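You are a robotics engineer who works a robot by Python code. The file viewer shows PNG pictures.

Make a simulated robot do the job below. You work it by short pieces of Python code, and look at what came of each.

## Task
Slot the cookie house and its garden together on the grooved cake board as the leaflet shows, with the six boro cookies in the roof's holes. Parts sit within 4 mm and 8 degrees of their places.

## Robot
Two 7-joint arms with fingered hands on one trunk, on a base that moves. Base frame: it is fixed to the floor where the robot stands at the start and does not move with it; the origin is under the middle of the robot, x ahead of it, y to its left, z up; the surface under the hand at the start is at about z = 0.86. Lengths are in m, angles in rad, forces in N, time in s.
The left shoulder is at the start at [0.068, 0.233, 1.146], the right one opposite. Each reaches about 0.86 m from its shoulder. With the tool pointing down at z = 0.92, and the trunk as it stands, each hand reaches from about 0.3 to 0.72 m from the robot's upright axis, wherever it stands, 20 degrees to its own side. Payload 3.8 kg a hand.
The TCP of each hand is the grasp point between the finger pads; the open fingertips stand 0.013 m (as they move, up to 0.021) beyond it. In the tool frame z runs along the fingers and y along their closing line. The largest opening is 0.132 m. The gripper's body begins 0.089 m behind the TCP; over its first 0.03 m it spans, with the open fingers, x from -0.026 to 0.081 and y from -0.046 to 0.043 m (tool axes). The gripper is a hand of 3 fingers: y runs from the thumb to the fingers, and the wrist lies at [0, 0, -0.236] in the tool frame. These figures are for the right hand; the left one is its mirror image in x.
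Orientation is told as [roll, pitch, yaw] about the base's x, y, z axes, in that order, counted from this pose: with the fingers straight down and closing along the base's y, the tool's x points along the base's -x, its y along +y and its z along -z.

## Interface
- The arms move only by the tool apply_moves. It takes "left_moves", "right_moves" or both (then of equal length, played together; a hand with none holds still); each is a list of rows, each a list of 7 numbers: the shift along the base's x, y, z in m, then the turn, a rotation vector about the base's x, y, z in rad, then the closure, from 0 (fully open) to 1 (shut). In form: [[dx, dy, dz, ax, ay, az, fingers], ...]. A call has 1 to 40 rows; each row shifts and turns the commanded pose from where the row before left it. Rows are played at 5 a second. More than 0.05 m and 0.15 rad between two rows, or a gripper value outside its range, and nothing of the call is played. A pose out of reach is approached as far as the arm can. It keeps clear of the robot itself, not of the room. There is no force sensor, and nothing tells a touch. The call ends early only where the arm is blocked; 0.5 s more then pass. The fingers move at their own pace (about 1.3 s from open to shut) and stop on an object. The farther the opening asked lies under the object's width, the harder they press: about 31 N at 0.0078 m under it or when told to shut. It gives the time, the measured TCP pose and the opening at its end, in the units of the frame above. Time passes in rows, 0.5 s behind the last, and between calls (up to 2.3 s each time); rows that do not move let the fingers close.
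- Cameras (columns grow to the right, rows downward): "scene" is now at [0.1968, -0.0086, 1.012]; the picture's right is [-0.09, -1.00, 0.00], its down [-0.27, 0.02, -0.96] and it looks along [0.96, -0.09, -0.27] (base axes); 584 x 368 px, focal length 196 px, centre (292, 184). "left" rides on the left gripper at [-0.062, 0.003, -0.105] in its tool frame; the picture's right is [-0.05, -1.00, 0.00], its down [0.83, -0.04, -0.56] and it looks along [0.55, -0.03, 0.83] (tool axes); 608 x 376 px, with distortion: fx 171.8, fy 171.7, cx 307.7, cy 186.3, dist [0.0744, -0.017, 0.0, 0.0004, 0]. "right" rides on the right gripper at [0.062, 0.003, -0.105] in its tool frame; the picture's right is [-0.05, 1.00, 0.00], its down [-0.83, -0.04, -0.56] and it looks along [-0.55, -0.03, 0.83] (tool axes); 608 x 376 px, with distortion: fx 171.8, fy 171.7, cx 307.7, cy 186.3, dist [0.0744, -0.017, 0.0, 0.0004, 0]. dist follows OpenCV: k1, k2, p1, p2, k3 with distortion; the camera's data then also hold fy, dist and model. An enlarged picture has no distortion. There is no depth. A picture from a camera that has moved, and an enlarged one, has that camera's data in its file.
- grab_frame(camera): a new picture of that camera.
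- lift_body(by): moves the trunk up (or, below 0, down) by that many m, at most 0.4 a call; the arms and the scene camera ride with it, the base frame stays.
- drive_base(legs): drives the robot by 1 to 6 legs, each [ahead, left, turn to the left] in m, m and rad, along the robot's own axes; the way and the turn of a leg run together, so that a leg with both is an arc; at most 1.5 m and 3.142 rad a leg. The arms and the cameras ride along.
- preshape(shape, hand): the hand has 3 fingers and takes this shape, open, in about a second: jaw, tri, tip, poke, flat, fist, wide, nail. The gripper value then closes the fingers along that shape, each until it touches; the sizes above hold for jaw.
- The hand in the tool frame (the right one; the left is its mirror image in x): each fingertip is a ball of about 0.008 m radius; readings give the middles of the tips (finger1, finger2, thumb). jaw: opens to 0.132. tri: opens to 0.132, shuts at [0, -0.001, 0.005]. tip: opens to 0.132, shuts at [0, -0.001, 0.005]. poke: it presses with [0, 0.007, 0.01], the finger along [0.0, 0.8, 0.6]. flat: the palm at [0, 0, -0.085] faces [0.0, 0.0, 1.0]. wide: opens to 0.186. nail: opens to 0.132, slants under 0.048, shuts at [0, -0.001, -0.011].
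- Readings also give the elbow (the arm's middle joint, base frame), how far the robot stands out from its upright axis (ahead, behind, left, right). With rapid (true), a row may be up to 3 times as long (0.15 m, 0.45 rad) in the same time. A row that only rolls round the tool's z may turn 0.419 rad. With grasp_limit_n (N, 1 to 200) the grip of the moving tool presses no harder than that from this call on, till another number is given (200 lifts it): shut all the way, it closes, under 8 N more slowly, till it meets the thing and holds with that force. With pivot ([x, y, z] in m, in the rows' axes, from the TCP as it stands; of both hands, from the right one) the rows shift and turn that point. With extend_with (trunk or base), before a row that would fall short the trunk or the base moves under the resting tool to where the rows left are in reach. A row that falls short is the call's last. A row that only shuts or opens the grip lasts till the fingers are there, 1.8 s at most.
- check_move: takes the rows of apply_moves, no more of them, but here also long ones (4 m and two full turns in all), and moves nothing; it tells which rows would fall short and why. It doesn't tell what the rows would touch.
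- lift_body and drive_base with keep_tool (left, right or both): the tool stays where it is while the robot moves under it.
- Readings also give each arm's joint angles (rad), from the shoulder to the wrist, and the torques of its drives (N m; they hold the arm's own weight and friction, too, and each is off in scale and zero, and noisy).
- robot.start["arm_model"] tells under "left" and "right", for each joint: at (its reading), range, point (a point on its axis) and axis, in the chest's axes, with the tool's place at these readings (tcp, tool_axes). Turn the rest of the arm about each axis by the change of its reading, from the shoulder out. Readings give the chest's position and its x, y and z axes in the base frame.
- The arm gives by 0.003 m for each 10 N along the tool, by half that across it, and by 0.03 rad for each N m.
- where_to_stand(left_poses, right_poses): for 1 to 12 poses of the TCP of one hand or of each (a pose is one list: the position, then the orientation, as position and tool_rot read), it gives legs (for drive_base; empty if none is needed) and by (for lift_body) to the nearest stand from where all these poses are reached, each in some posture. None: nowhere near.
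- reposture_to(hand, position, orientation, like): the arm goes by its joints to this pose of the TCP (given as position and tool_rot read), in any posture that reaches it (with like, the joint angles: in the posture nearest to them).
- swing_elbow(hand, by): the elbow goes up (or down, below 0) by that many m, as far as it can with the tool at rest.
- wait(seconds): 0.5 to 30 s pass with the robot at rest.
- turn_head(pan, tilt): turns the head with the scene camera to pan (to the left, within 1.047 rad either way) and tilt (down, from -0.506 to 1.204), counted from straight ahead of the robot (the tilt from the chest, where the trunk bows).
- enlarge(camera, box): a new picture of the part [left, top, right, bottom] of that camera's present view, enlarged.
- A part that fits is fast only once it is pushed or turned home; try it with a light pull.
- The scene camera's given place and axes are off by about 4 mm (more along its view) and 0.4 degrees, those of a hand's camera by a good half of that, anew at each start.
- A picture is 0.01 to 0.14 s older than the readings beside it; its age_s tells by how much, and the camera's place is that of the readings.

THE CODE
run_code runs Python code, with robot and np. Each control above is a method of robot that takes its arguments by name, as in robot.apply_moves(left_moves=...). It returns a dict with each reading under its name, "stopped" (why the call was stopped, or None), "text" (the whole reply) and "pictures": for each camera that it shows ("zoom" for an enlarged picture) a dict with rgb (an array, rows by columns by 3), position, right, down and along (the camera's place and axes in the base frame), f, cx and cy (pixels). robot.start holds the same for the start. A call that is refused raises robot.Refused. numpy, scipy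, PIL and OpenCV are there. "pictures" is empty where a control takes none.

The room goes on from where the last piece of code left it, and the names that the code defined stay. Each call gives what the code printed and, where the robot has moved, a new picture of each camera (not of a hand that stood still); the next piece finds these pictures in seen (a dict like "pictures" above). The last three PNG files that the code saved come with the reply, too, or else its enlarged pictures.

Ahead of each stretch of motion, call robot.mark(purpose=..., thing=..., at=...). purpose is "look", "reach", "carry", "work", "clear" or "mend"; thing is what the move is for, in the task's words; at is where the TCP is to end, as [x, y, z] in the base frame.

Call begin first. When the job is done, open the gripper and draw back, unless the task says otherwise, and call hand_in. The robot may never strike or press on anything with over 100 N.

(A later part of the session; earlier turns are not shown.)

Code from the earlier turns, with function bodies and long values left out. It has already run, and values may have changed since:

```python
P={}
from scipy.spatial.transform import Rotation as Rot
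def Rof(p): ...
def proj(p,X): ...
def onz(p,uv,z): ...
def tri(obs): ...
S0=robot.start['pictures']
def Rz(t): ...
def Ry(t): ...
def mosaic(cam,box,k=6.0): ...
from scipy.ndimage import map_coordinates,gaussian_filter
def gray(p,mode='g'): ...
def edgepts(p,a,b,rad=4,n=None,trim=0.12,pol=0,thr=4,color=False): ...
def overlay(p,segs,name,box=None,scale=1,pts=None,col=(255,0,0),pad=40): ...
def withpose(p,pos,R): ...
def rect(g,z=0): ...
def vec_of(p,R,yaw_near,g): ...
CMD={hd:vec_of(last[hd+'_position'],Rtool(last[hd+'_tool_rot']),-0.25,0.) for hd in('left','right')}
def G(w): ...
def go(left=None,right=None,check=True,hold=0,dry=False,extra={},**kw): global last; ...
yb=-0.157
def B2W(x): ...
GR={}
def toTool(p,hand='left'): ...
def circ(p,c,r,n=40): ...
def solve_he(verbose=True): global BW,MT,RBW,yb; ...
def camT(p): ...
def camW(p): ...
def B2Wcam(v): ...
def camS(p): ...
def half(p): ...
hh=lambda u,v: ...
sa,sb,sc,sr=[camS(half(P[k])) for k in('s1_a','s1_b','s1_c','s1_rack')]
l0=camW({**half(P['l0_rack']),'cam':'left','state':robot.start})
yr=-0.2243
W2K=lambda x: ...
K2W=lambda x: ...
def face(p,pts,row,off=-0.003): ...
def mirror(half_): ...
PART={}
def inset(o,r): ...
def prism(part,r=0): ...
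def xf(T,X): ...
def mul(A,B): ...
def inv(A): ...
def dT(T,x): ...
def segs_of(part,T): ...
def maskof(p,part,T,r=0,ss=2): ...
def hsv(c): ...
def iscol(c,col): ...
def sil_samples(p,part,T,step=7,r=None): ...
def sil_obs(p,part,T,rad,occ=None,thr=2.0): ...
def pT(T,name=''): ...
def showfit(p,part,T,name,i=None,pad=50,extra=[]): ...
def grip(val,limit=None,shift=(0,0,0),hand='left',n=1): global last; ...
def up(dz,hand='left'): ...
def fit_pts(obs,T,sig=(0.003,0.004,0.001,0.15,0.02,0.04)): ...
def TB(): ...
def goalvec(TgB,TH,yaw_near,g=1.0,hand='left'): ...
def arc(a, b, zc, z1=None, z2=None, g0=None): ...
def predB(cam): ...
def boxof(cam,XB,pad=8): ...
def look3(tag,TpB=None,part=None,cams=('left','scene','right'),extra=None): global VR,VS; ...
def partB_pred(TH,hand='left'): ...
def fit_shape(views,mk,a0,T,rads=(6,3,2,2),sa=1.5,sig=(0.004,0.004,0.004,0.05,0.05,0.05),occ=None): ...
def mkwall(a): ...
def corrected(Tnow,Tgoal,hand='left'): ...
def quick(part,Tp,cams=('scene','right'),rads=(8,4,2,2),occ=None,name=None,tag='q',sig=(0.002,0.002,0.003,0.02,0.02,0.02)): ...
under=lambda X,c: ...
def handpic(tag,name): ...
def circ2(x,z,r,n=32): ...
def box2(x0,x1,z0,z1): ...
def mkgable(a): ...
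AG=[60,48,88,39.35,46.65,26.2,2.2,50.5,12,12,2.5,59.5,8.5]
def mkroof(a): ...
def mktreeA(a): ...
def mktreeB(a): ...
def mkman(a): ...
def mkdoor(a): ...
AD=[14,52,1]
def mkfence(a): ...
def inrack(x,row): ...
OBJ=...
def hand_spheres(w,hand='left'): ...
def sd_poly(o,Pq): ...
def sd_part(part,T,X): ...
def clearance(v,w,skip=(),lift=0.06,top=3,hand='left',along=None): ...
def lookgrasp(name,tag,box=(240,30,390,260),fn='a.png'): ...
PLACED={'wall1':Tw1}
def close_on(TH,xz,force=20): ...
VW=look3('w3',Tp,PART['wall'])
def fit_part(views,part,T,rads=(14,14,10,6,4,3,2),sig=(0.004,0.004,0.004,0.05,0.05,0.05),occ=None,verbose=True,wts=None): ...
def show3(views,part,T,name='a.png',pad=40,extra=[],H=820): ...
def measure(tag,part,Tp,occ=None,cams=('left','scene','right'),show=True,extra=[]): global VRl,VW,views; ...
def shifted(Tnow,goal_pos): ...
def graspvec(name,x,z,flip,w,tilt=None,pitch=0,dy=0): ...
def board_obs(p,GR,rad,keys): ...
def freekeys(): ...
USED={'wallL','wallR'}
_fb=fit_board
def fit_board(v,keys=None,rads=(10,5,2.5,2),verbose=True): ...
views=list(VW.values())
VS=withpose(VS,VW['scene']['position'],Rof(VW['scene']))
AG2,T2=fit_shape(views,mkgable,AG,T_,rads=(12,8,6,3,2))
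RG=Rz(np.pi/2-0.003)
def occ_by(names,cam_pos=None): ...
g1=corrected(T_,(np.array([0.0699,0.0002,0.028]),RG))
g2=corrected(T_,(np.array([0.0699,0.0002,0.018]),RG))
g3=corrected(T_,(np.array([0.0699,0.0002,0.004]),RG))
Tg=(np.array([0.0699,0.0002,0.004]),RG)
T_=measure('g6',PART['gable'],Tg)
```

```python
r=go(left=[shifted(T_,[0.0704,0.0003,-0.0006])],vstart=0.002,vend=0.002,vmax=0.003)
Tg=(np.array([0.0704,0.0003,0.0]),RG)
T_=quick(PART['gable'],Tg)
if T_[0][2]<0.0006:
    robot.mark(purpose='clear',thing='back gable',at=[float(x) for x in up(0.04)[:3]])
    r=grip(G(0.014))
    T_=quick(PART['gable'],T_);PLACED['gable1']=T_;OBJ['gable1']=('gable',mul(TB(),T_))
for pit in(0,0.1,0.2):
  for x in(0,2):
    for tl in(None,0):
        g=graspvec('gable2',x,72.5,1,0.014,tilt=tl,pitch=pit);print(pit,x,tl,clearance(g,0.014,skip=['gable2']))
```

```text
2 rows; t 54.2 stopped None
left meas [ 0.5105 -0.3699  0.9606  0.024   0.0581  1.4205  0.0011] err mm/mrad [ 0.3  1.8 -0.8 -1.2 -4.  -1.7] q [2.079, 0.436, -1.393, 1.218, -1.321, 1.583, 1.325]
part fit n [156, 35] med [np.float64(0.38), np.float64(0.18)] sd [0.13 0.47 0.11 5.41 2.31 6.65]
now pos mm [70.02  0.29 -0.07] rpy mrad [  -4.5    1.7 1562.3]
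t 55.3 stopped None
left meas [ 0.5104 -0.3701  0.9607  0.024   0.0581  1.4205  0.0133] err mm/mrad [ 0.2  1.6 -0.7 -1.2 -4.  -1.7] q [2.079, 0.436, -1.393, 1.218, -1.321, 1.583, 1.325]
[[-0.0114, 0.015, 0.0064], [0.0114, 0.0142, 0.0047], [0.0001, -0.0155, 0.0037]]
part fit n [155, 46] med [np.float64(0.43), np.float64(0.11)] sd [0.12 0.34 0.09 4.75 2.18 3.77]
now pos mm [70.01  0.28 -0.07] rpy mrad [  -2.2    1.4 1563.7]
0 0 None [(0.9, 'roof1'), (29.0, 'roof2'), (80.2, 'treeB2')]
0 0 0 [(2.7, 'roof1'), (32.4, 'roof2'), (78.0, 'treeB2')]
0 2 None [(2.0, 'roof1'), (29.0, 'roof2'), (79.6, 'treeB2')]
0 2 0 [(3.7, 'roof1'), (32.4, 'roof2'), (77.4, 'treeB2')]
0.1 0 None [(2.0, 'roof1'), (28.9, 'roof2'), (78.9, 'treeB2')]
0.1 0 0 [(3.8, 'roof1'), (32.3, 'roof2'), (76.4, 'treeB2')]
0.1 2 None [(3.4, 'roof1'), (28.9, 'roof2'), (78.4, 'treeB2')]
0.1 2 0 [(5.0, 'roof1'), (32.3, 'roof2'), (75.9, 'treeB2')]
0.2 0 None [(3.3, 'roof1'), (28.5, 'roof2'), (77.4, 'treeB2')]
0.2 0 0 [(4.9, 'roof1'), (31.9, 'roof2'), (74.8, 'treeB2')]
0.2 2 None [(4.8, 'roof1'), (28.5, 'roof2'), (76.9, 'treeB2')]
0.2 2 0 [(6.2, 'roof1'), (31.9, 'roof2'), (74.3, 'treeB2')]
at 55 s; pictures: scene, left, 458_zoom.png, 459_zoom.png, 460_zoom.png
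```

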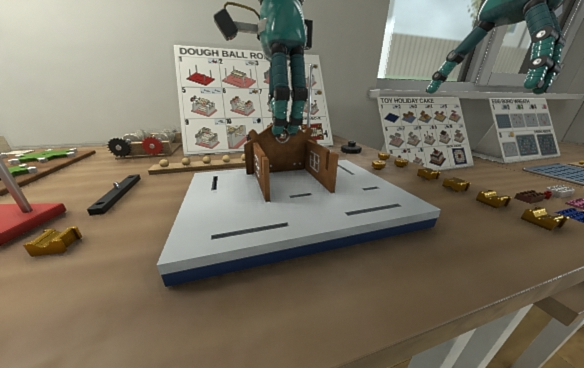

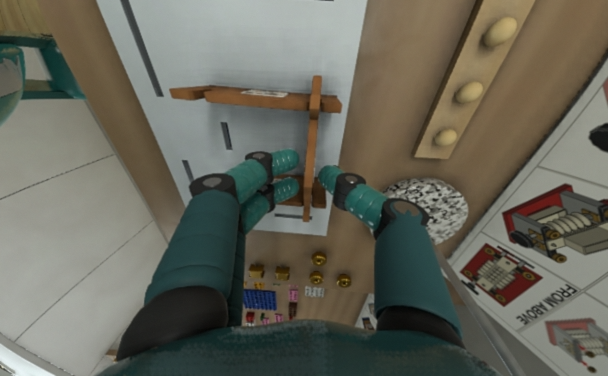

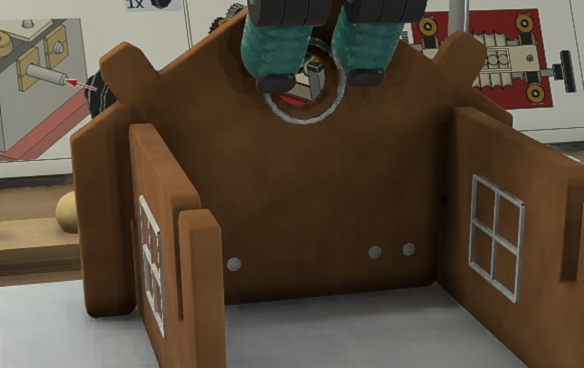

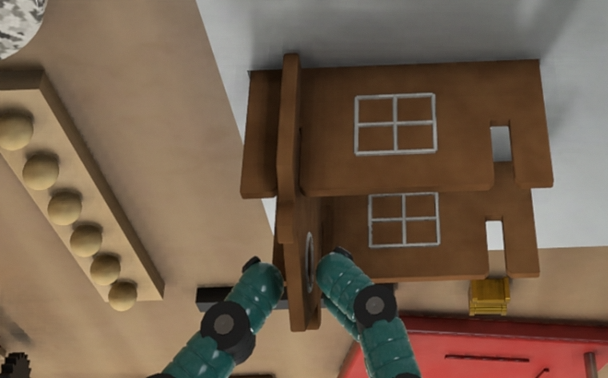

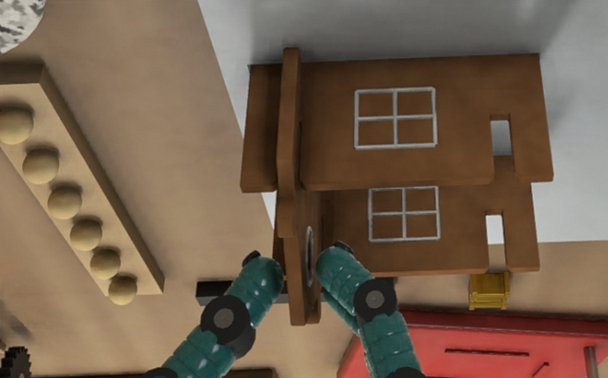

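```python
g=graspvec('gable2',2,72.5,1,0.015,tilt=-0.035,pitch=0.2);print(g,clearance(g,0.015,skip=['gable2']))
robot.mark(purpose='reach',thing='front gable',at=[float(x) for x in g[:3]])
r=go(left=arc(CMD['left'],g,1.04,1.02,1.03),vend=0.005,blend=0.035)
TH=lookgrasp('gable2','g7');print('plate at tip level',xf(TH,[0.002,0,0.0725])*1000)
```

```text
[0.5675 0.3629 0.9439 0.0101 0.2027 2.9208 0.8864] [(5.2, 'roof1'), (29.6, 'roof2'), (75.7, 'treeB2')]
22 rows; t 60.3 stopped None
left meas [0.5686 0.3633 0.9431 0.0095 0.2061 2.9178 0.0135] err mm/mrad [ 1.1  0.4 -0.8 -0.6  3.3 -3. ] q [1.618, 1.798, -1.546, 1.117, -1.229, 1.623, 1.258]
part fit n [243] med [np.float64(0.19)] sd [0.13 0.14 0.19 1.86 2.97 0.57]
pred pos mm [11.53 -1.37 75.32] rpy mrad [-3104.5   203.      4.3]
seen pos mm [12.63 -1.49 76.84] rpy mrad [-3104.    203.      5.2]
plate at tip level [-0.0321  1.1659  5.4749]
at 60 s; pictures: scene, left, a.png
```

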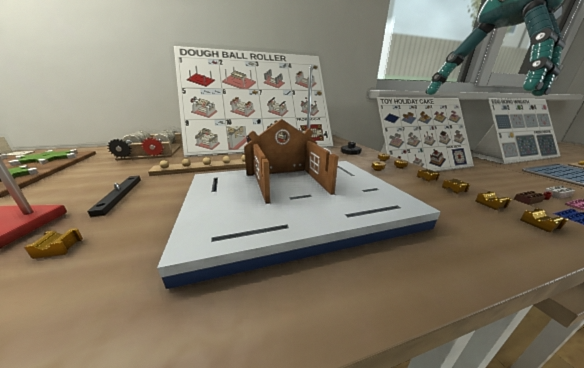

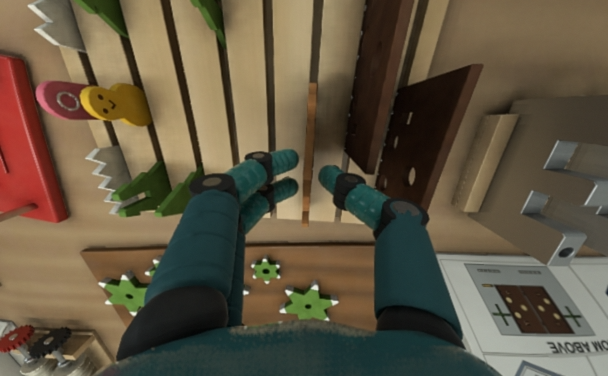

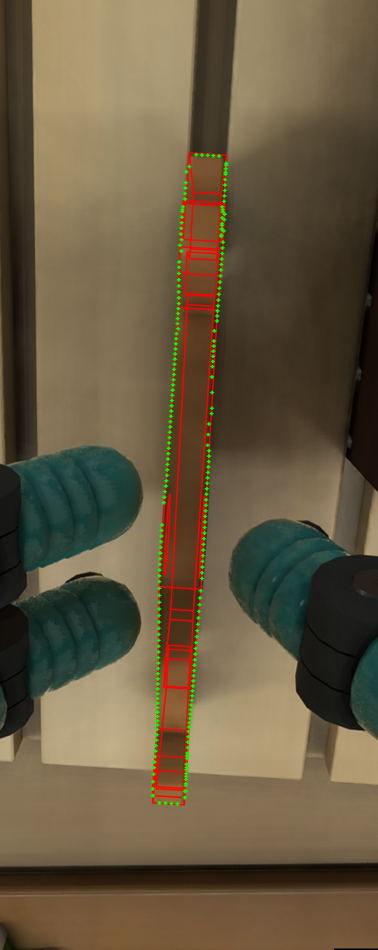

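```python
P['g7_roof']=mosaic('left',[335,0,500,230])
TH=close_on(TH,(2,72.5));del OBJ['gable2']
Tg=(np.array([-0.010,0.0,0.059]),Rz(-np.pi/2))
v=goalvec(Tg,TH,yb+np.pi/2);print(v)
robot.mark(purpose='carry',thing='front gable',at=[float(x) for x in v[:3]-[0,0,0.059]])
r=go(left=arc(CMD['left'],v,1.095,1.085,1.075),vstart=0.004,vend=0.005,blend=0.04)
Tp=partB_pred(TH);pT(Tp)
T_=measure('g8',PART['gable'],Tp)
```

```text
shift 0.0006083179761025125
t 61.4 stopped None
left meas [0.5684 0.3636 0.9424 0.0091 0.2061 2.9198 0.0023] err mm/mrad [ 1.1  1.3 -1.5 -1.   3.4 -1. ] q [1.616, 1.796, -1.546, 1.115, -1.229, 1.621, 1.257]
[[-0.0123, 0.0081, 0.0049], [0.0118, 0.0082, 0.0046], [0.0002, -0.0095, 0.0034]]
[ 0.4323 -0.3606  1.0211  0.2064  0.0052  1.4161  1.    ]
24 rows; t 66.8 stopped None
left meas [ 0.432  -0.3617  1.0189  0.2086  0.      1.4144  0.0019] err mm/mrad [-0.3 -1.1 -2.2  2.1 -5.2 -1.6] q [2.316, 0.382, -1.501, 1.337, -1.122, 1.688, 1.506]
 pos mm [-9.72 -0.89 56.77] rpy mrad [    4.4     2.9 -1572.9]
board fit: med 0.072 inl 572 / 575
left cam shift mm [1.62 0.91 0.07]
board fit: med 0.057 inl 718 / 722
scene cam shift mm [ 0.19 -0.12  0.84]
board fit: med 0.054 inl 319 / 320
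right cam shift mm [-0.08 -0.67  0.3 ]
part fit n [284, 41] med [np.float64(0.23), np.float64(0.19)] sd [0.06 0.16 0.04 3.25 0.98 1.84]
others pos mm [-7.41 -1.11 57.71] rpy mrad [   13.9    -6.8 -1579.7]
part fit n [238, 288, 42] med [np.float64(0.25), np.float64(0.26), np.float64(0.21)] sd [0.05 0.13 0.04 1.99 0.97 0.83]
ALL pos mm [-7.33 -1.11 57.7 ] rpy mrad [   16.5    -7.  -1580.3]
at 67 s; pictures: scene, left, a.png
```

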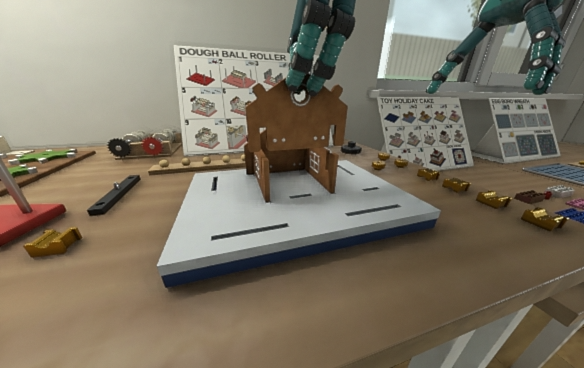

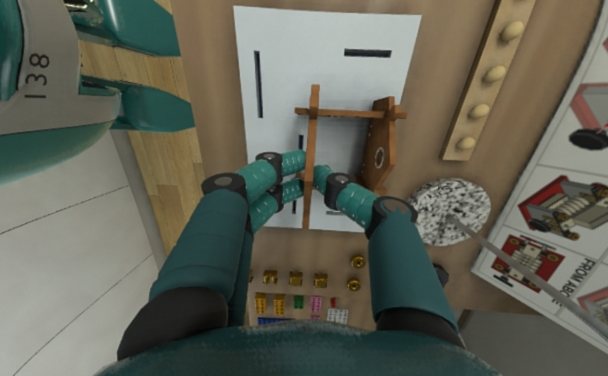

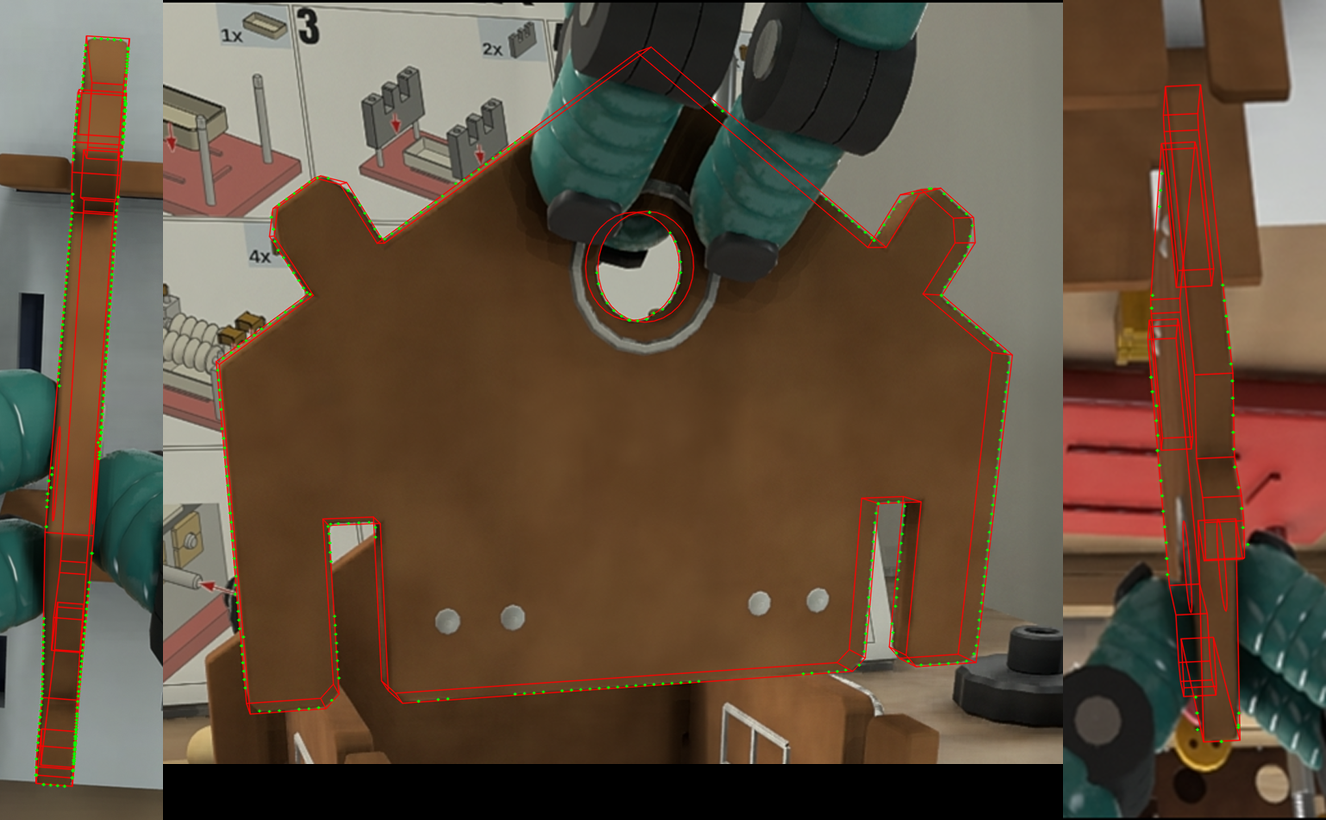

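```python
def remeasure_placed(names,vs,occ=under):
    for n in names:
        k=OBJ[n][0];T=fit_part(vs,PART[k],PLACED[n],rads=(5,3,2),occ=occ,sig=(0.0006,0.0006,0.0003,0.01,0.003,0.005),verbose=False);pT(T,n);PLACED[n]=T;OBJ[n]=(k,mul(TB(),T))
remeasure_placed(['wall1','wall2','gable1'],views)
AG3,_=fit_shape(views[1:],mkgable,AG2,T_,rads=(4,3,2));PART['gable']=mkgable((AG2+AG3)/2)
RG=Rz(-np.pi/2-0.003)
g1=corrected(T_,(np.array([-0.0100,0.0002,0.054]),RG));g2=corrected(T_,(np.array([-0.0100,0.0002,0.030]),RG))
r=go(left=[g1,g2],vstart=0.002,vend=0.004,vmax=0.008,acc=0.002,blend=0.002)
Tg=(np.array([-0.0100,0.0002,0.030]),RG)
T_=measure('g9',PART['gable'],Tg)
```

```text
wall1 pos mm [30.13 43.22 -9.97] rpy mrad [  -2.1    1.1 3140.3]
wall2 pos mm [ 29.73 -42.64 -10.  ] rpy mrad [ 0.6 -0.3 -1.4]
gable1 pos mm [69.66  0.23  0.04] rpy mrad [  -0.6    1.7 1566.1]
shape n [288, 42] med 0.13 
 a [59.93 48.01 86.95 39.28 46.69 26.55  2.16 50.03 11.77 11.    2.37 60.1   7.15] 
 sd [0.04 0.08 0.11 0.07 0.1  0.09 0.22 0.08 0.11 0.06 0.15 0.14 0.09]
6 rows; t 68.3 stopped None
left meas [ 0.4308 -0.3584  0.9916  0.2175  0.0201  1.4216  0.0019] err mm/mrad [-0.2  1.3 -1.8  1.6 -1.5  0.7] q [2.274, 0.374, -1.522, 1.354, -1.138, 1.655, 1.52]
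board fit: med 0.12 inl 504 / 559
left cam shift mm [ 1.93 -0.13  0.74]
board fit: med 0.051 inl 713 / 716
scene cam shift mm [-0.06  0.13 -0.02]
board fit: med 0.049 inl 326 / 326
right cam shift mm [-0.07 -0.54  0.21]
part fit n [254, 35] med [np.float64(0.24), np.float64(0.42)] sd [0.06 0.2  0.05 4.55 1.12 2.53]
others pos mm [-10.76   1.31  31.24] rpy mrad [   -7.5    -0.9 -1562.3]
part fit n [229, 252, 33] med [np.float64(0.18), np.float64(0.31), np.float64(0.27)] sd [0.06 0.14 0.05 2.14 1.2  0.83]
ALL pos mm [-9.98  1.18 31.19] rpy mrad [   -2.6    -1.7 -1572. ]
at 68 s; pictures: scene, left, a.png
```

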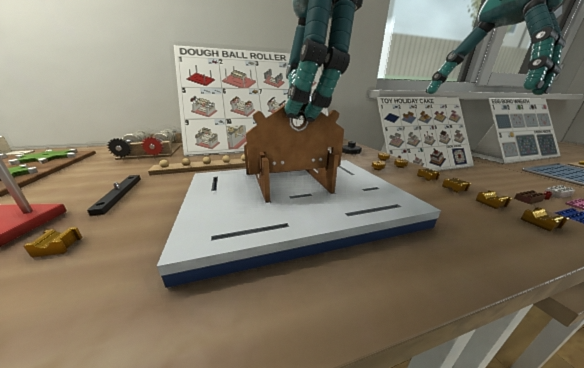

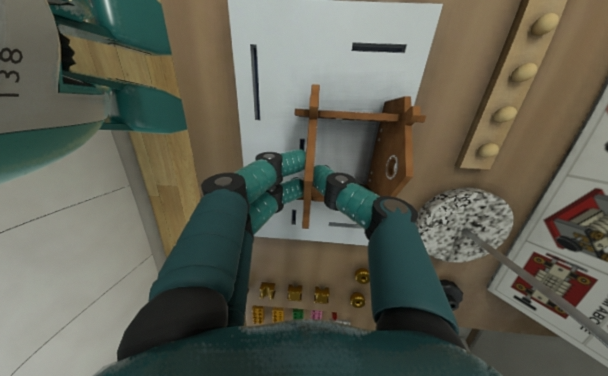

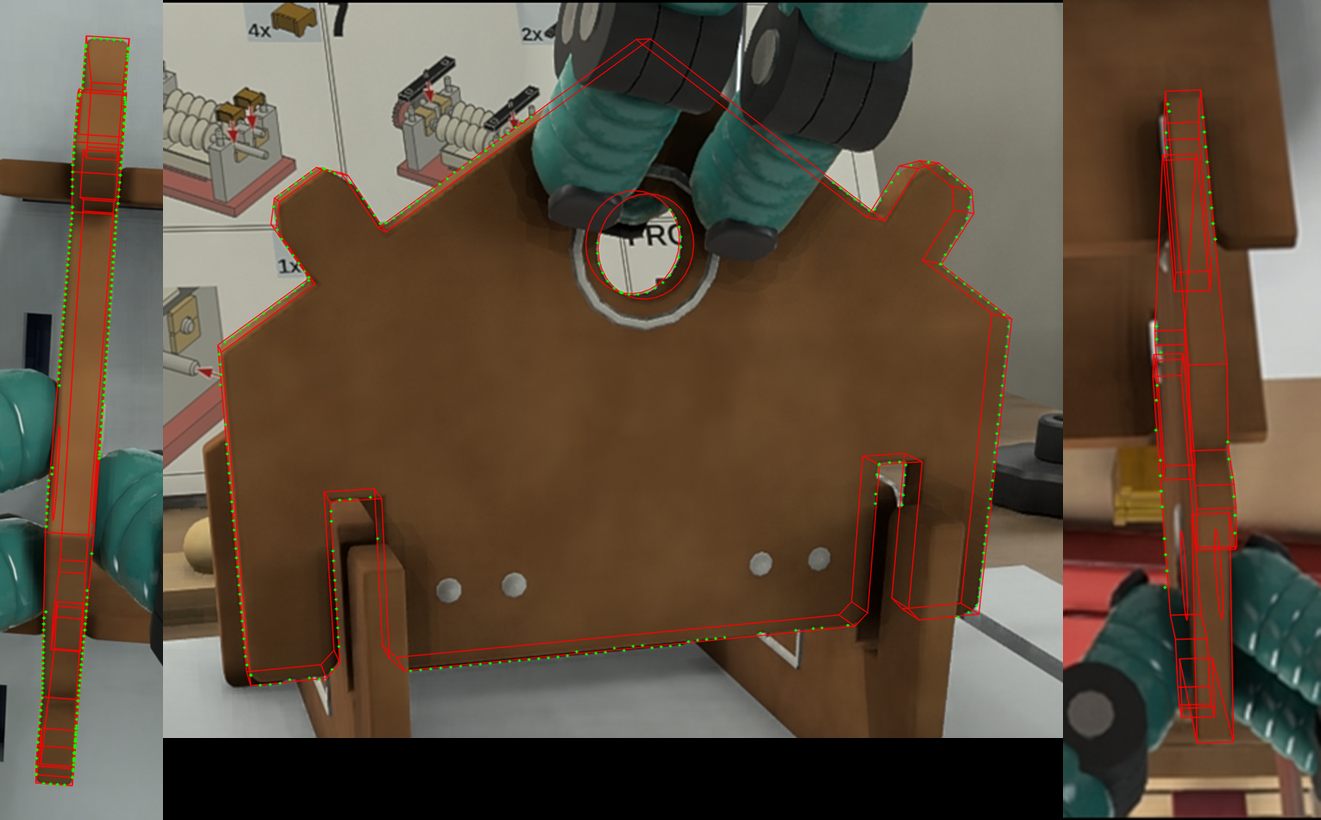

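```python
r=go(left=[shifted(T_,[-0.0101,0.0004,0.028]),shifted(T_,[-0.0101,0.0004,0.015]),shifted(T_,[-0.0101,0.0004,-0.0002])],vstart=0.002,vend=0.002,vmax=0.005,acc=0.001,blend=0.001)
Tg=(np.array([-0.010,0.0003,0.0]),RG)
T_=quick(PART['gable'],Tg,name='ab')
if T_[0][2]<0.0007:
    robot.mark(purpose='clear',thing='front gable',at=[float(x) for x in up(0.04)[:3]])
    r=grip(G(0.015))
    T_=quick(PART['gable'],T_,name='ab');PLACED['gable2']=T_;OBJ['gable2']=('gable',mul(TB(),T_))
```

```text
9 rows; t 70.5 stopped None
left meas [ 0.4312 -0.3596  0.9613  0.2175  0.0201  1.4216  0.0019] err mm/mrad [ 0.4  0.8 -0.7  1.6 -1.5  0.7] q [2.231, 0.36, -1.55, 1.374, -1.175, 1.604, 1.534]
part fit n [203, 34] med [np.float64(0.2), np.float64(0.25)] sd [0.07 0.2  0.09 3.15 1.69 3.08]
now pos mm [-9.3  0.8 -0.2] rpy mrad [    2.9    -1.2 -1575.5]
t 71.7 stopped None
left meas [ 0.4312 -0.3594  0.9608  0.2175  0.0201  1.4216  0.0149] err mm/mrad [ 0.4  1.  -1.2  1.6 -1.5  0.7] q [2.231, 0.36, -1.55, 1.375, -1.175, 1.604, 1.534]
[[-0.0117, 0.015, 0.0046], [0.0121, 0.0146, 0.0051], [0.0001, -0.016, 0.0044]]
part fit n [197, 44] med [np.float64(0.16), np.float64(0.27)] sd [0.07 0.2  0.08 2.77 1.59 2.98]
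now pos mm [-9.43  0.83 -0.05] rpy mrad [    1.6    -0.5 -1573.8]
at 72 s; pictures: scene, left, a.png, b.png
```

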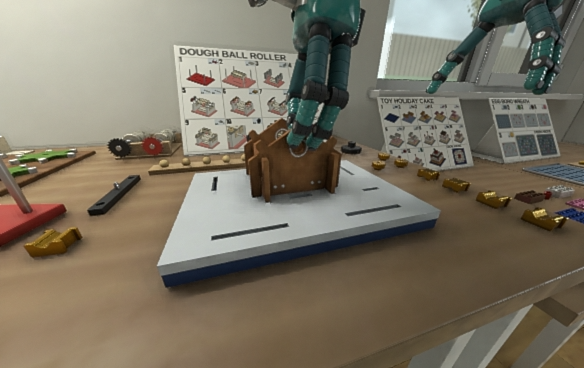

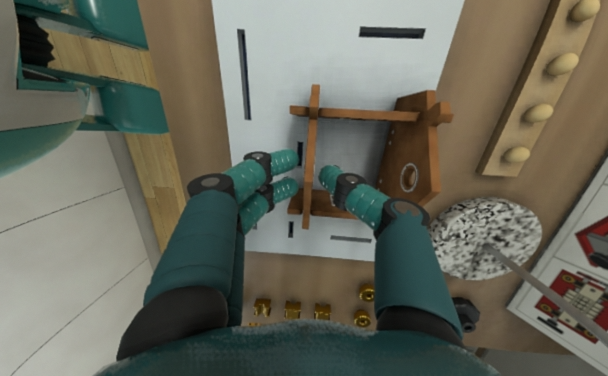

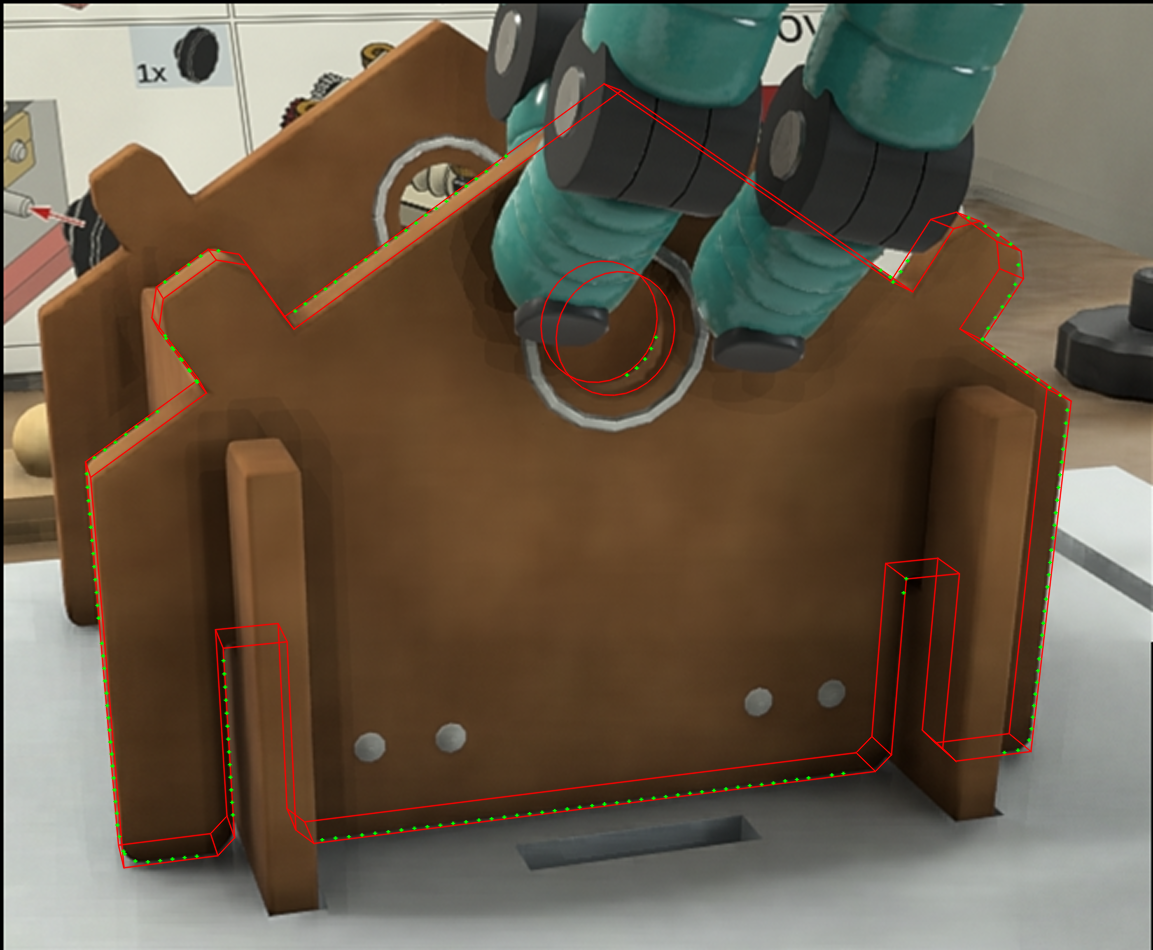

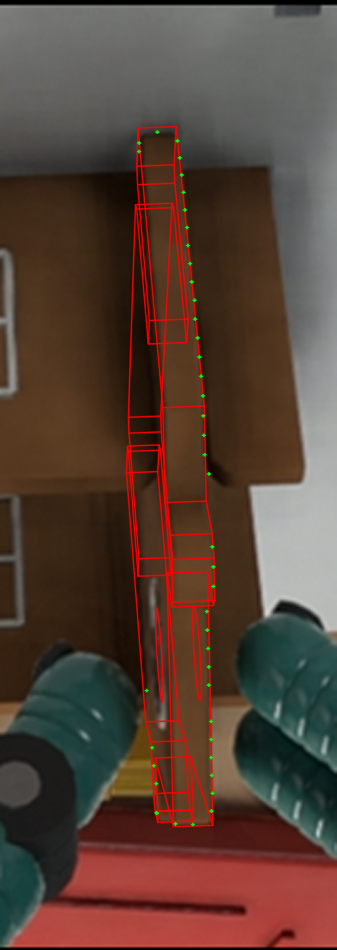

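```python
l3f=camW(P['l3_f'])
S0s=camS(half({**S0['scene']}))
sF=camS(half(P['s1_full']))
POSTS=[]
for a,b in[((267,170),(551,211)),((299,153),None),((199,165),(421,189)),((251,152),(475,181))]:
    X=onz(S0s,a,0.969) if b is None else tri([(S0s,a),(sF,b)])[0];print(X)
S0l=camW({**half(S0['left']),'cam':'left','state':robot.start})
print([onz(S0l,uv,0.969) for uv in[(349,133),(415,33),(296,105)]], onz(l3f,(125,25),0.969))
def hand_spheres(w,hand='left',w2=None):
    S=[]
    def chain(w,th):
        u=(w*1000-2)/18.;L=lambda a,b:np.array(a,float)+(np.array(b,float)-np.array(a,float))*u
        return [L((-8.7,3.4),(-18.5,4.2)),L((-19.4,-13.3),(-27.9,-14.2)),L((-40.2,-39.7),(-47,-42.2)),np.array([-30.3,-88])] if th else [L((8.8,5.2),(17.8,5.4)),L((25.3,-8.9),(33.9,-9.5)),L((39.2,-39.8),(45.4,-41.4)),np.array([30.3,-89])]
    for x,ch,rr in((-12.2,chain(w,0),[8,8.5,9.3,10]),(12.2,chain(w if w2 is None else w2,0),[8,8.5,9.3,10]),(0,chain(w,1),[8,9.3,10.3,11])):
        for i in range(3):
            for t in np.linspace(0,1,7): c=ch[i]+(ch[i+1]-ch[i])*t;S.append([x,c[0],c[1],rr[i]+(rr[i+1]-rr[i])*t])
        for dx in(-3,3): S.append([x+dx,ch[0][0]+np.sign(ch[0][0])*2.5,ch[0][1]+8.3,2.5])
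    for y in np.linspace(-22,22,3):
        for z in(-112,-135,-160): S.append([0,y,z,26])
    S+=[[-62,3,-112,20],[36,0,-112,12],[0,0,-190,42],[0,0,-236,50]]
    S=np.array(S)/1000
    if hand=='right': S[:,0]*=-1
    return S
def door_grasp(phi,gam,hz,dn=0.0,w=0.0255):
    # pose of the door in the tool frame; door x: width, y: normal (+y = back), z: up
    f=np.array([-0.0122,0.008+w/2,0.0054]);t=np.array([0,-0.008-w/2,0.0044]);a=(f-t)/np.linalg.norm(f-t)
    zt=np.array([0,0,-1.]);zt-=a*(zt@a);zt/=np.linalg.norm(zt);nb=np.array([-1.,0,0]);nb-=a*(nb@a)+zt*(nb@zt);nb/=np.linalg.norm(nb)
    up_=np.cos(phi)*zt+np.sin(phi)*nb;back=np.cos(phi)*nb-np.sin(phi)*zt
    xx=np.cross(back,up_);R=np.stack([xx,back,up_],1)@Ry(gam)
    return ((f+t)/2-R@np.array([0,-dn,hz]),R)
def clr(Tt,w,skip=(),w2=None,top=2,only=None):
    S=hand_spheres(w,w2=w2);X=xf(Tt,S[:,:3])
    out=[(round(float((sd_part(PART[k],T,X)-S[:,3]).min())*1000,1),n,int(np.argmin(sd_part(PART[k],T,X)-S[:,3]))) for n,(k,T) in OBJ.items() if n not in skip and np.linalg.norm(T[0]-Tt[0])<0.2]
    return sorted(out)[:top]
for phi in(30,40,50,60):
  for gam in(-10,0,10):
    THd=door_grasp(np.radians(phi),np.radians(gam),0.039,0.0007)
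    Tt=mul(mul(TB(),(np.array([-0.023,0,-0.004]),Rz(-np.pi/2))),inv(THd))
    print(phi,gam,Tt[1][:,2].round(2),'held',clr(Tt,0.0255,top=3),'open',clr(Tt,0.032,top=3))
```

```text
[ 0.4154 -0.0022  0.9684]
[ 0.5527 -0.0563  0.969 ]
[0.4612 0.0884 0.9654]
[0.5812 0.0334 0.9672]
[array([ 0.4151, -0.0003,  0.969 ]), array([ 0.5355, -0.0556,  0.969 ]), array([0.4522, 0.087 , 0.969 ])] [0.4492 0.0888 0.969 ]
30 -10 [ 0.52  0.09 -0.85] held [(-5.1, 'wall2', 54), (1.1, 'wall1', 6), (1.2, 'gable2', 67)] open [(-6.2, 'wall2', 52), (-0.2, 'wall1', 5), (0.1, 'gable2', 67)]
30 0 [ 0.5  -0.05 -0.87] held [(-1.2, 'wall2', 54), (-0.3, 'wall1', 6), (1.2, 'gable2', 67)] open [(-3.6, 'wall2', 52), (-1.3, 'wall1', 5), (0.1, 'gable2', 67)]
30 10 [ 0.47 -0.2  -0.86] held [(-0.9, 'wall1', 5), (1.2, 'gable2', 67), (3.9, 'wall2', 51)] open [(-1.7, 'wall1', 5), (0.1, 'gable2', 67), (1.4, 'wall2', 51)]
40 -10 [ 0.66  0.05 -0.75] held [(-1.5, 'wall2', 54), (0.4, 'gable2', 67), (2.2, 'wall1', 5)] open [(-3.7, 'wall2', 52), (-0.7, 'gable2', 67), (0.7, 'wall1', 4)]
40 0 [ 0.64 -0.08 -0.77] held [(0.3, 'gable2', 67), (0.3, 'wall2', 54), (0.9, 'wall1', 5)] open [(-2.2, 'wall2', 52), (-0.7, 'gable2', 67), (-0.4, 'wall1', 4)]
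40 10 [ 0.62 -0.21 -0.76] held [(0.3, 'gable2', 67), (0.4, 'wall1', 5), (4.0, 'wall2', 51)] open [(-0.7, 'gable2', 67), (-0.7, 'wall1', 4), (1.4, 'wall2', 51)]
50 -10 [ 0.78  0.01 -0.63] held [(-0.2, 'gable2', 67), (0.8, 'wall2', 52), (2.7, 'wall1', 5)] open [(-1.8, 'wall2', 51), (-1.2, 'gable2', 67), (1.0, 'wall1', 4)]
50 0 [ 0.76 -0.1  -0.64] held [(-0.2, 'gable2', 67), (1.7, 'wall1', 5), (2.1, 'wall2', 52)] open [(-1.2, 'gable2', 67), (-0.5, 'wall2', 51), (0.2, 'wall1', 4)]
50 10 [ 0.74 -0.21 -0.64] held [(-0.2, 'gable2', 67), (1.5, 'wall1', 5), (4.4, 'wall2', 51)] open [(-1.2, 'gable2', 67), (0.1, 'wall1', 4), (1.8, 'wall2', 51)]
60 -10 [ 0.87 -0.03 -0.49] held [(-0.5, 'gable2', 67), (2.4, 'wall2', 51), (3.0, 'wall1', 5)] open [(-1.3, 'gable2', 67), (-0.3, 'wall2', 50), (1.1, 'wall1', 4)]
60 0 [ 0.86 -0.11 -0.5 ] held [(-0.5, 'gable2', 67), (2.3, 'wall1', 5), (3.3, 'wall2', 51)] open [(-1.4, 'gable2', 67), (0.5, 'wall1', 4), (0.6, 'wall2', 50)]
60 10 [ 0.85 -0.2  -0.5 ] held [(-0.5, 'gable2', 67), (2.3, 'wall1', 5), (5.0, 'wall2', 51)] open [(-1.4, 'gable2', 67), (0.7, 'wall1', 4), (2.3, 'wall2', 50)]
at 72 s; pictures: none, as the robot has not moved
```

```python
POSTS=[np.array(p) for p in[(0.415,-0.001,0.969),(0.536,-0.055,0.969),(0.452,0.088,0.969),(0.575,0.034,0.969)]]
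def clr_posts(Tt,w):
    S=hand_spheres(w);X=xf(Tt,S[:,:3]);return round(1000*min((np.hypot(np.linalg.norm(X[:,:2]-p[:2],axis=1),np.maximum(X[:,2]-p[2],0))-0.004-S[:,3]).min() for p in POSTS),1)
def doorgoal(z,lean): return (np.array([-0.023,0,z]),Ry(-lean)@Rz(-np.pi/2))
for phi in(25,30,35,40,45):
  for gam in(4,8,12):
    THd=door_grasp(np.radians(phi),np.radians(gam),0.039,0.0005)
    Tt=mul(mul(TB(),doorgoal(-0.004,np.radians(4.5))),inv(THd));Tr=mul(OBJ['door'][1],inv(THd))
    print(phi,gam,'held',[c[:2] for c in clr(Tt,0.0255,top=3)],'open',[c[0] for c in clr(Tt,0.032,top=3)],'rack',clr(Tr,0.04,skip=['door'],top=1),clr_posts(Tr,0.04))
THd=door_grasp(np.radians(35),np.radians(8),0.039,0.0005)
Tt=mul(mul(TB(),doorgoal(-0.004,np.radians(4.5))),inv(THd));Tr=mul(OBJ['door'][1],inv(THd))
vr=vec_of(*Tr,yr+np.pi/2,G(0.04));vb=vec_of(*Tt,yb,G(0.02));print(vr,vb)
go(left=arc(CMD['left'],vr,1.06,1.03,1.0),dry=True)
go(left=arc(CMD['left'],vr,1.06,1.03,1.0)+arc(vr,vb,1.06,1.0,1.0),dry=True)
```

```text
25 4 held [(1.4, 'wall1'), (1.9, 'wall2'), (4.2, 'gable2')] open [-0.5, 0.4, 3.2] rack [(2.4, 'fence1', 3)] 19.9
25 8 held [(1.0, 'wall1'), (3.8, 'wall2'), (4.3, 'gable2')] open [0.0, 1.1, 3.3] rack [(1.0, 'fence1', 3)] 16.9
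25 12 held [(0.6, 'wall1'), (4.5, 'gable2'), (5.5, 'wall2')] open [-0.2, 2.9, 3.5] rack [(-0.2, 'fence1', 3)] 14.4
30 4 held [(2.0, 'wall1'), (2.5, 'wall2'), (3.8, 'gable2')] open [0.0, 0.9, 2.7] rack [(2.3, 'fence1', 3)] 13.1
30 8 held [(1.7, 'wall1'), (3.9, 'gable2'), (4.2, 'wall2')] open [0.6, 1.5, 2.9] rack [(1.0, 'fence1', 3)] 9.3
30 12 held [(1.4, 'wall1'), (4.0, 'gable2'), (5.7, 'wall2')] open [0.4, 3.0, 3.0] rack [(-0.1, 'fence1', 3)] 6.1
35 4 held [(2.7, 'wall1'), (3.3, 'wall2'), (3.4, 'gable2')] open [0.7, 1.4, 2.4] rack [(2.2, 'fence1', 3)] 3.5
35 8 held [(2.3, 'wall1'), (3.5, 'gable2'), (4.6, 'wall2')] open [1.1, 1.9, 2.5] rack [(1.0, 'fence1', 3)] 4.5
35 12 held [(2.1, 'wall1'), (3.6, 'gable2'), (6.0, 'wall2')] open [0.9, 2.7, 3.3] rack [(-0.0, 'fence1', 3)] 0.5
40 4 held [(3.0, 'gable2'), (3.1, 'wall1'), (4.1, 'wall2')] open [1.5, 1.8, 2.1] rack [(2.1, 'fence1', 3)] -6.2
40 8 held [(2.9, 'wall1'), (3.2, 'gable2'), (5.1, 'wall2')] open [1.5, 2.2, 2.5] rack [(0.9, 'fence1', 3)] -4.7
40 12 held [(2.7, 'wall1'), (3.3, 'gable2'), (6.4, 'wall2')] open [1.4, 2.4, 3.6] rack [(-0.0, 'fence1', 3)] -2.3
45 4 held [(2.8, 'gable2'), (3.4, 'wall1'), (4.7, 'wall2')] open [1.9, 2.0, 2.1] rack [(1.9, 'fence1', 3)] -15.4
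45 8 held [(2.9, 'gable2'), (3.2, 'wall1'), (5.6, 'wall2')] open [1.9, 2.0, 2.9] rack [(0.9, 'fence1', 3)] -12.8
45 12 held [(3.0, 'gable2'), (3.1, 'wall1'), (6.7, 'wall2')] open [1.8, 2.2, 3.9] rack [(-0.1, 'fence1', 2)] -11.8
[ 0.4864  0.1723  0.9069  0.5749 -0.2308  1.6837  0.697 ] [ 0.4078 -0.3553  0.9194 -0.2048 -0.6662  0.1772  0.8485]
18 rows; every row is in reach
left fingertips at the last pose, as now bent (base frame): [[0.472, 0.186, 0.904], [0.476, 0.166, 0.891], [0.503, 0.176, 0.907]]
33 rows; every row is in reach
left fingertips at the last pose, as now bent (base frame): [[0.42, -0.338, 0.917], [0.401, -0.344, 0.903], [0.412, -0.37, 0.92]]
at 72 s; pictures: scene
```

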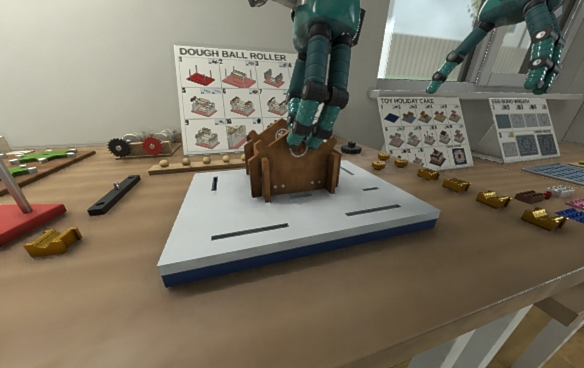

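```python
solve_he(3)
for n in PLACED: OBJ[n]=(OBJ[n][0],mul(TB(),PLACED[n]))
l3=camW(P['l3'])
above=lambda X,c:X[2]<0.8795
ADf,Td=fit_shape([sb,sc,l3,l0],mkdoor,AD,OBJ['door'][1],rads=(10,6,4,3),occ=above,sig=(0.003,0.003,0.0005,0.003,0.003,0.005));pT(Td);pT(OBJ['door'][1])
show3([sb,sc,l3,l0],mkdoor(ADf),Td,H=500)
def clr_posts(Tt,w=None):
    out=[]
    for p in POSTS:
        Y=xf(inv(Tt),[p-[0,0,z] for z in np.linspace(0,0.06,13)])
        for c,hf in(([0,0,-0.135],[0.028,0.046,0.046]),([0.036,0,-0.128],[0.011,0.011,0.027]),([0,0,-0.24],[0.05,0.05,0.06]),([0,0,-0.05],[0.022,0.062,0.04])):
            out.append(np.linalg.norm(np.maximum(np.abs(Y-c)-hf,0),axis=1).min()-0.004)
    return round(min(out)*1000,1)
for phi in(22,25,28,31):
    THd=door_grasp(np.radians(phi),np.radians(5),0.0395,0.0005)
    Tt=mul(mul(TB(),doorgoal(-0.0035,np.radians(5))),inv(THd));Tr=mul(OBJ['door'][1],inv(THd))
    print(phi,'held',[c[:2] for c in clr(Tt,0.0255,top=3)],'open',[c[0] for c in clr(Tt,0.032,top=3)],'rack',clr(Tr,0.037,skip=['door'],top=2),clr_posts(Tr))
```

```text
mount d [-0.3885 -0.9034  0.287  -1.629  -4.0061  1.8528  4.08    1.299  -2.6097 -2.4526  3.4255 -2.0252] board [ 0.4413 -0.3595  0.8843] -0.1571971037221551 [0. 0.]
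[[ 0.1 -0.8  0.7 -1.1 -1.5 -0.2]
 [ 0.1  0.6 -0.2  1.   2.9 -0.2]
 [ 0.4 -0.6  0.5 -0.4  1.  -0.8]]
shape n [41, 42, 15, 13] med 0.15 
 a [13.79 50.7   1.  ] 
 sd [0.1  0.53 1.5 ]
 pos mm [487.87 181.18 866.95] rpy mrad [   1.     0.4 -225.4]
 pos mm [486.5  180.58 867.  ] rpy mrad [   0.     0.  -224.3]
22 held [(1.2, 'wall1'), (2.6, 'wall2'), (4.9, 'gable2')] open [-0.1, 0.3, 3.8] rack [(3.1, 'fence1', 4), (6.0, 'fence2', 68)] 17.8
25 held [(1.6, 'wall1'), (2.9, 'wall2'), (4.6, 'gable2')] open [0.2, 0.6, 3.5] rack [(3.1, 'fence1', 4), (6.1, 'fence2', 68)] 13.7
28 held [(2.0, 'wall1'), (3.2, 'wall2'), (4.3, 'gable2')] open [0.5, 0.9, 3.3] rack [(3.2, 'fence1', 4), (6.2, 'fence2', 68)] 11.0
31 held [(2.4, 'wall1'), (3.6, 'wall2'), (4.1, 'gable2')] open [0.8, 1.2, 3.1] rack [(3.2, 'fence1', 4), (6.4, 'fence2', 68)] 7.9
at 72 s; pictures: a.png
```

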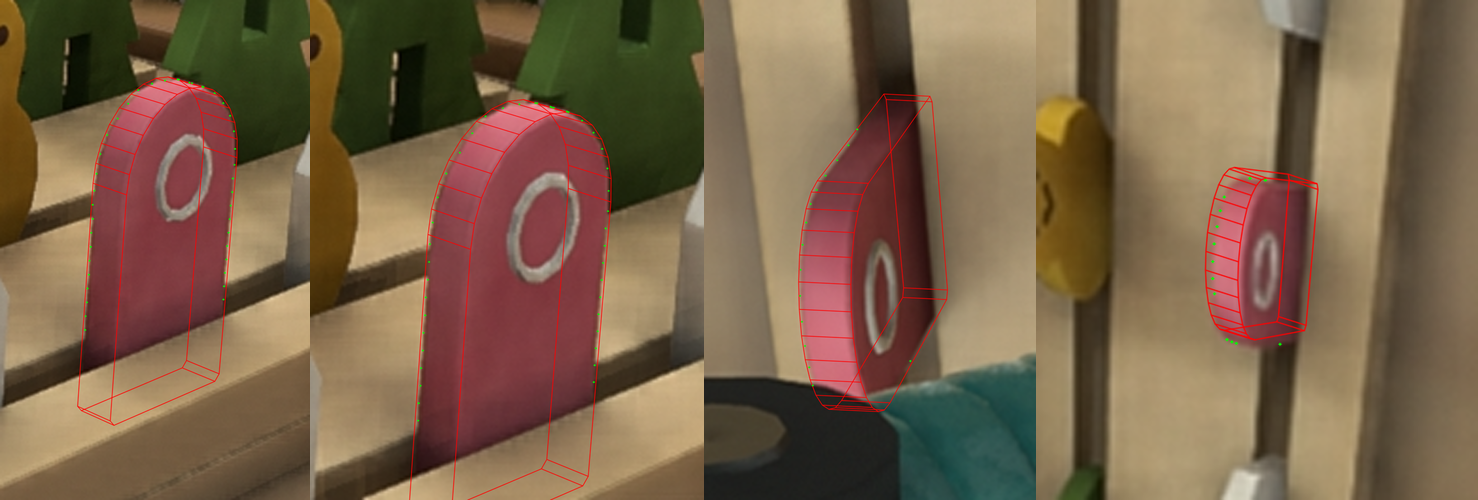

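```python
Tx=fit_part([camT(P['l5'])],PART['wall'],(np.array([0.0012,-0.0023,0.0585]),Rot.from_euler('xyz',[-3.099,0,0.004]).as_matrix()),sig=(0.002,0.003,0.001,0.08,0.01,0.03),rads=(8,6,3,2))
YC=xf(Tx,[0,0,0.054])[1];print('grip centre y',YC)
AD=[14,51.5,1];PART['door']=mkdoor(AD);OBJ['door']=('door',(np.array([0.4872,0.1809,0.8667]),Rz(yr)))
THd=door_grasp(np.radians(27),np.radians(5),0.0385,0.0005);THd=(THd[0]+[0,YC,0],THd[1])
Tr=mul(OBJ['door'][1],inv(THd));vr=vec_of(*Tr,yr+np.pi/2,G(0.037));v=vr.copy();v[2]+=0.02;print(v)
robot.mark(purpose='reach',thing='door',at=[float(x) for x in vr[:3]])
r=go(left=arc(CMD['left'],v,1.06,1.02,1.02),vend=0.006,blend=0.035)
P['d1']=mosaic('left',[200,90,420,290]);v_=camW(P['d1'])
overlay(v_,sum([segs_of(PART[OBJ[n][0]],OBJ[n][1]) for n in('door','man','fence1','fence2')],[]),'a.png',scale=None)
```

```text
part fit n [238] med [np.float64(0.17)] sd [0.29 0.09 0.3  1.56 7.31 0.48]
grip centre y -0.0002723514713444436
[ 0.4868  0.1728  0.927   0.447  -0.1601  1.6589  0.7197]
18 rows; t 75.7 stopped None
left meas [ 0.4868  0.1751  0.9257  0.4476 -0.1595  1.6579  0.0357] err mm/mrad [-0.   2.3 -1.3  0.6  0.6 -1. ] q [1.862, 1.892, -1.665, 2.382, -1.82, 1.6, 1.248]
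at 76 s; pictures: scene, left, a.png
```

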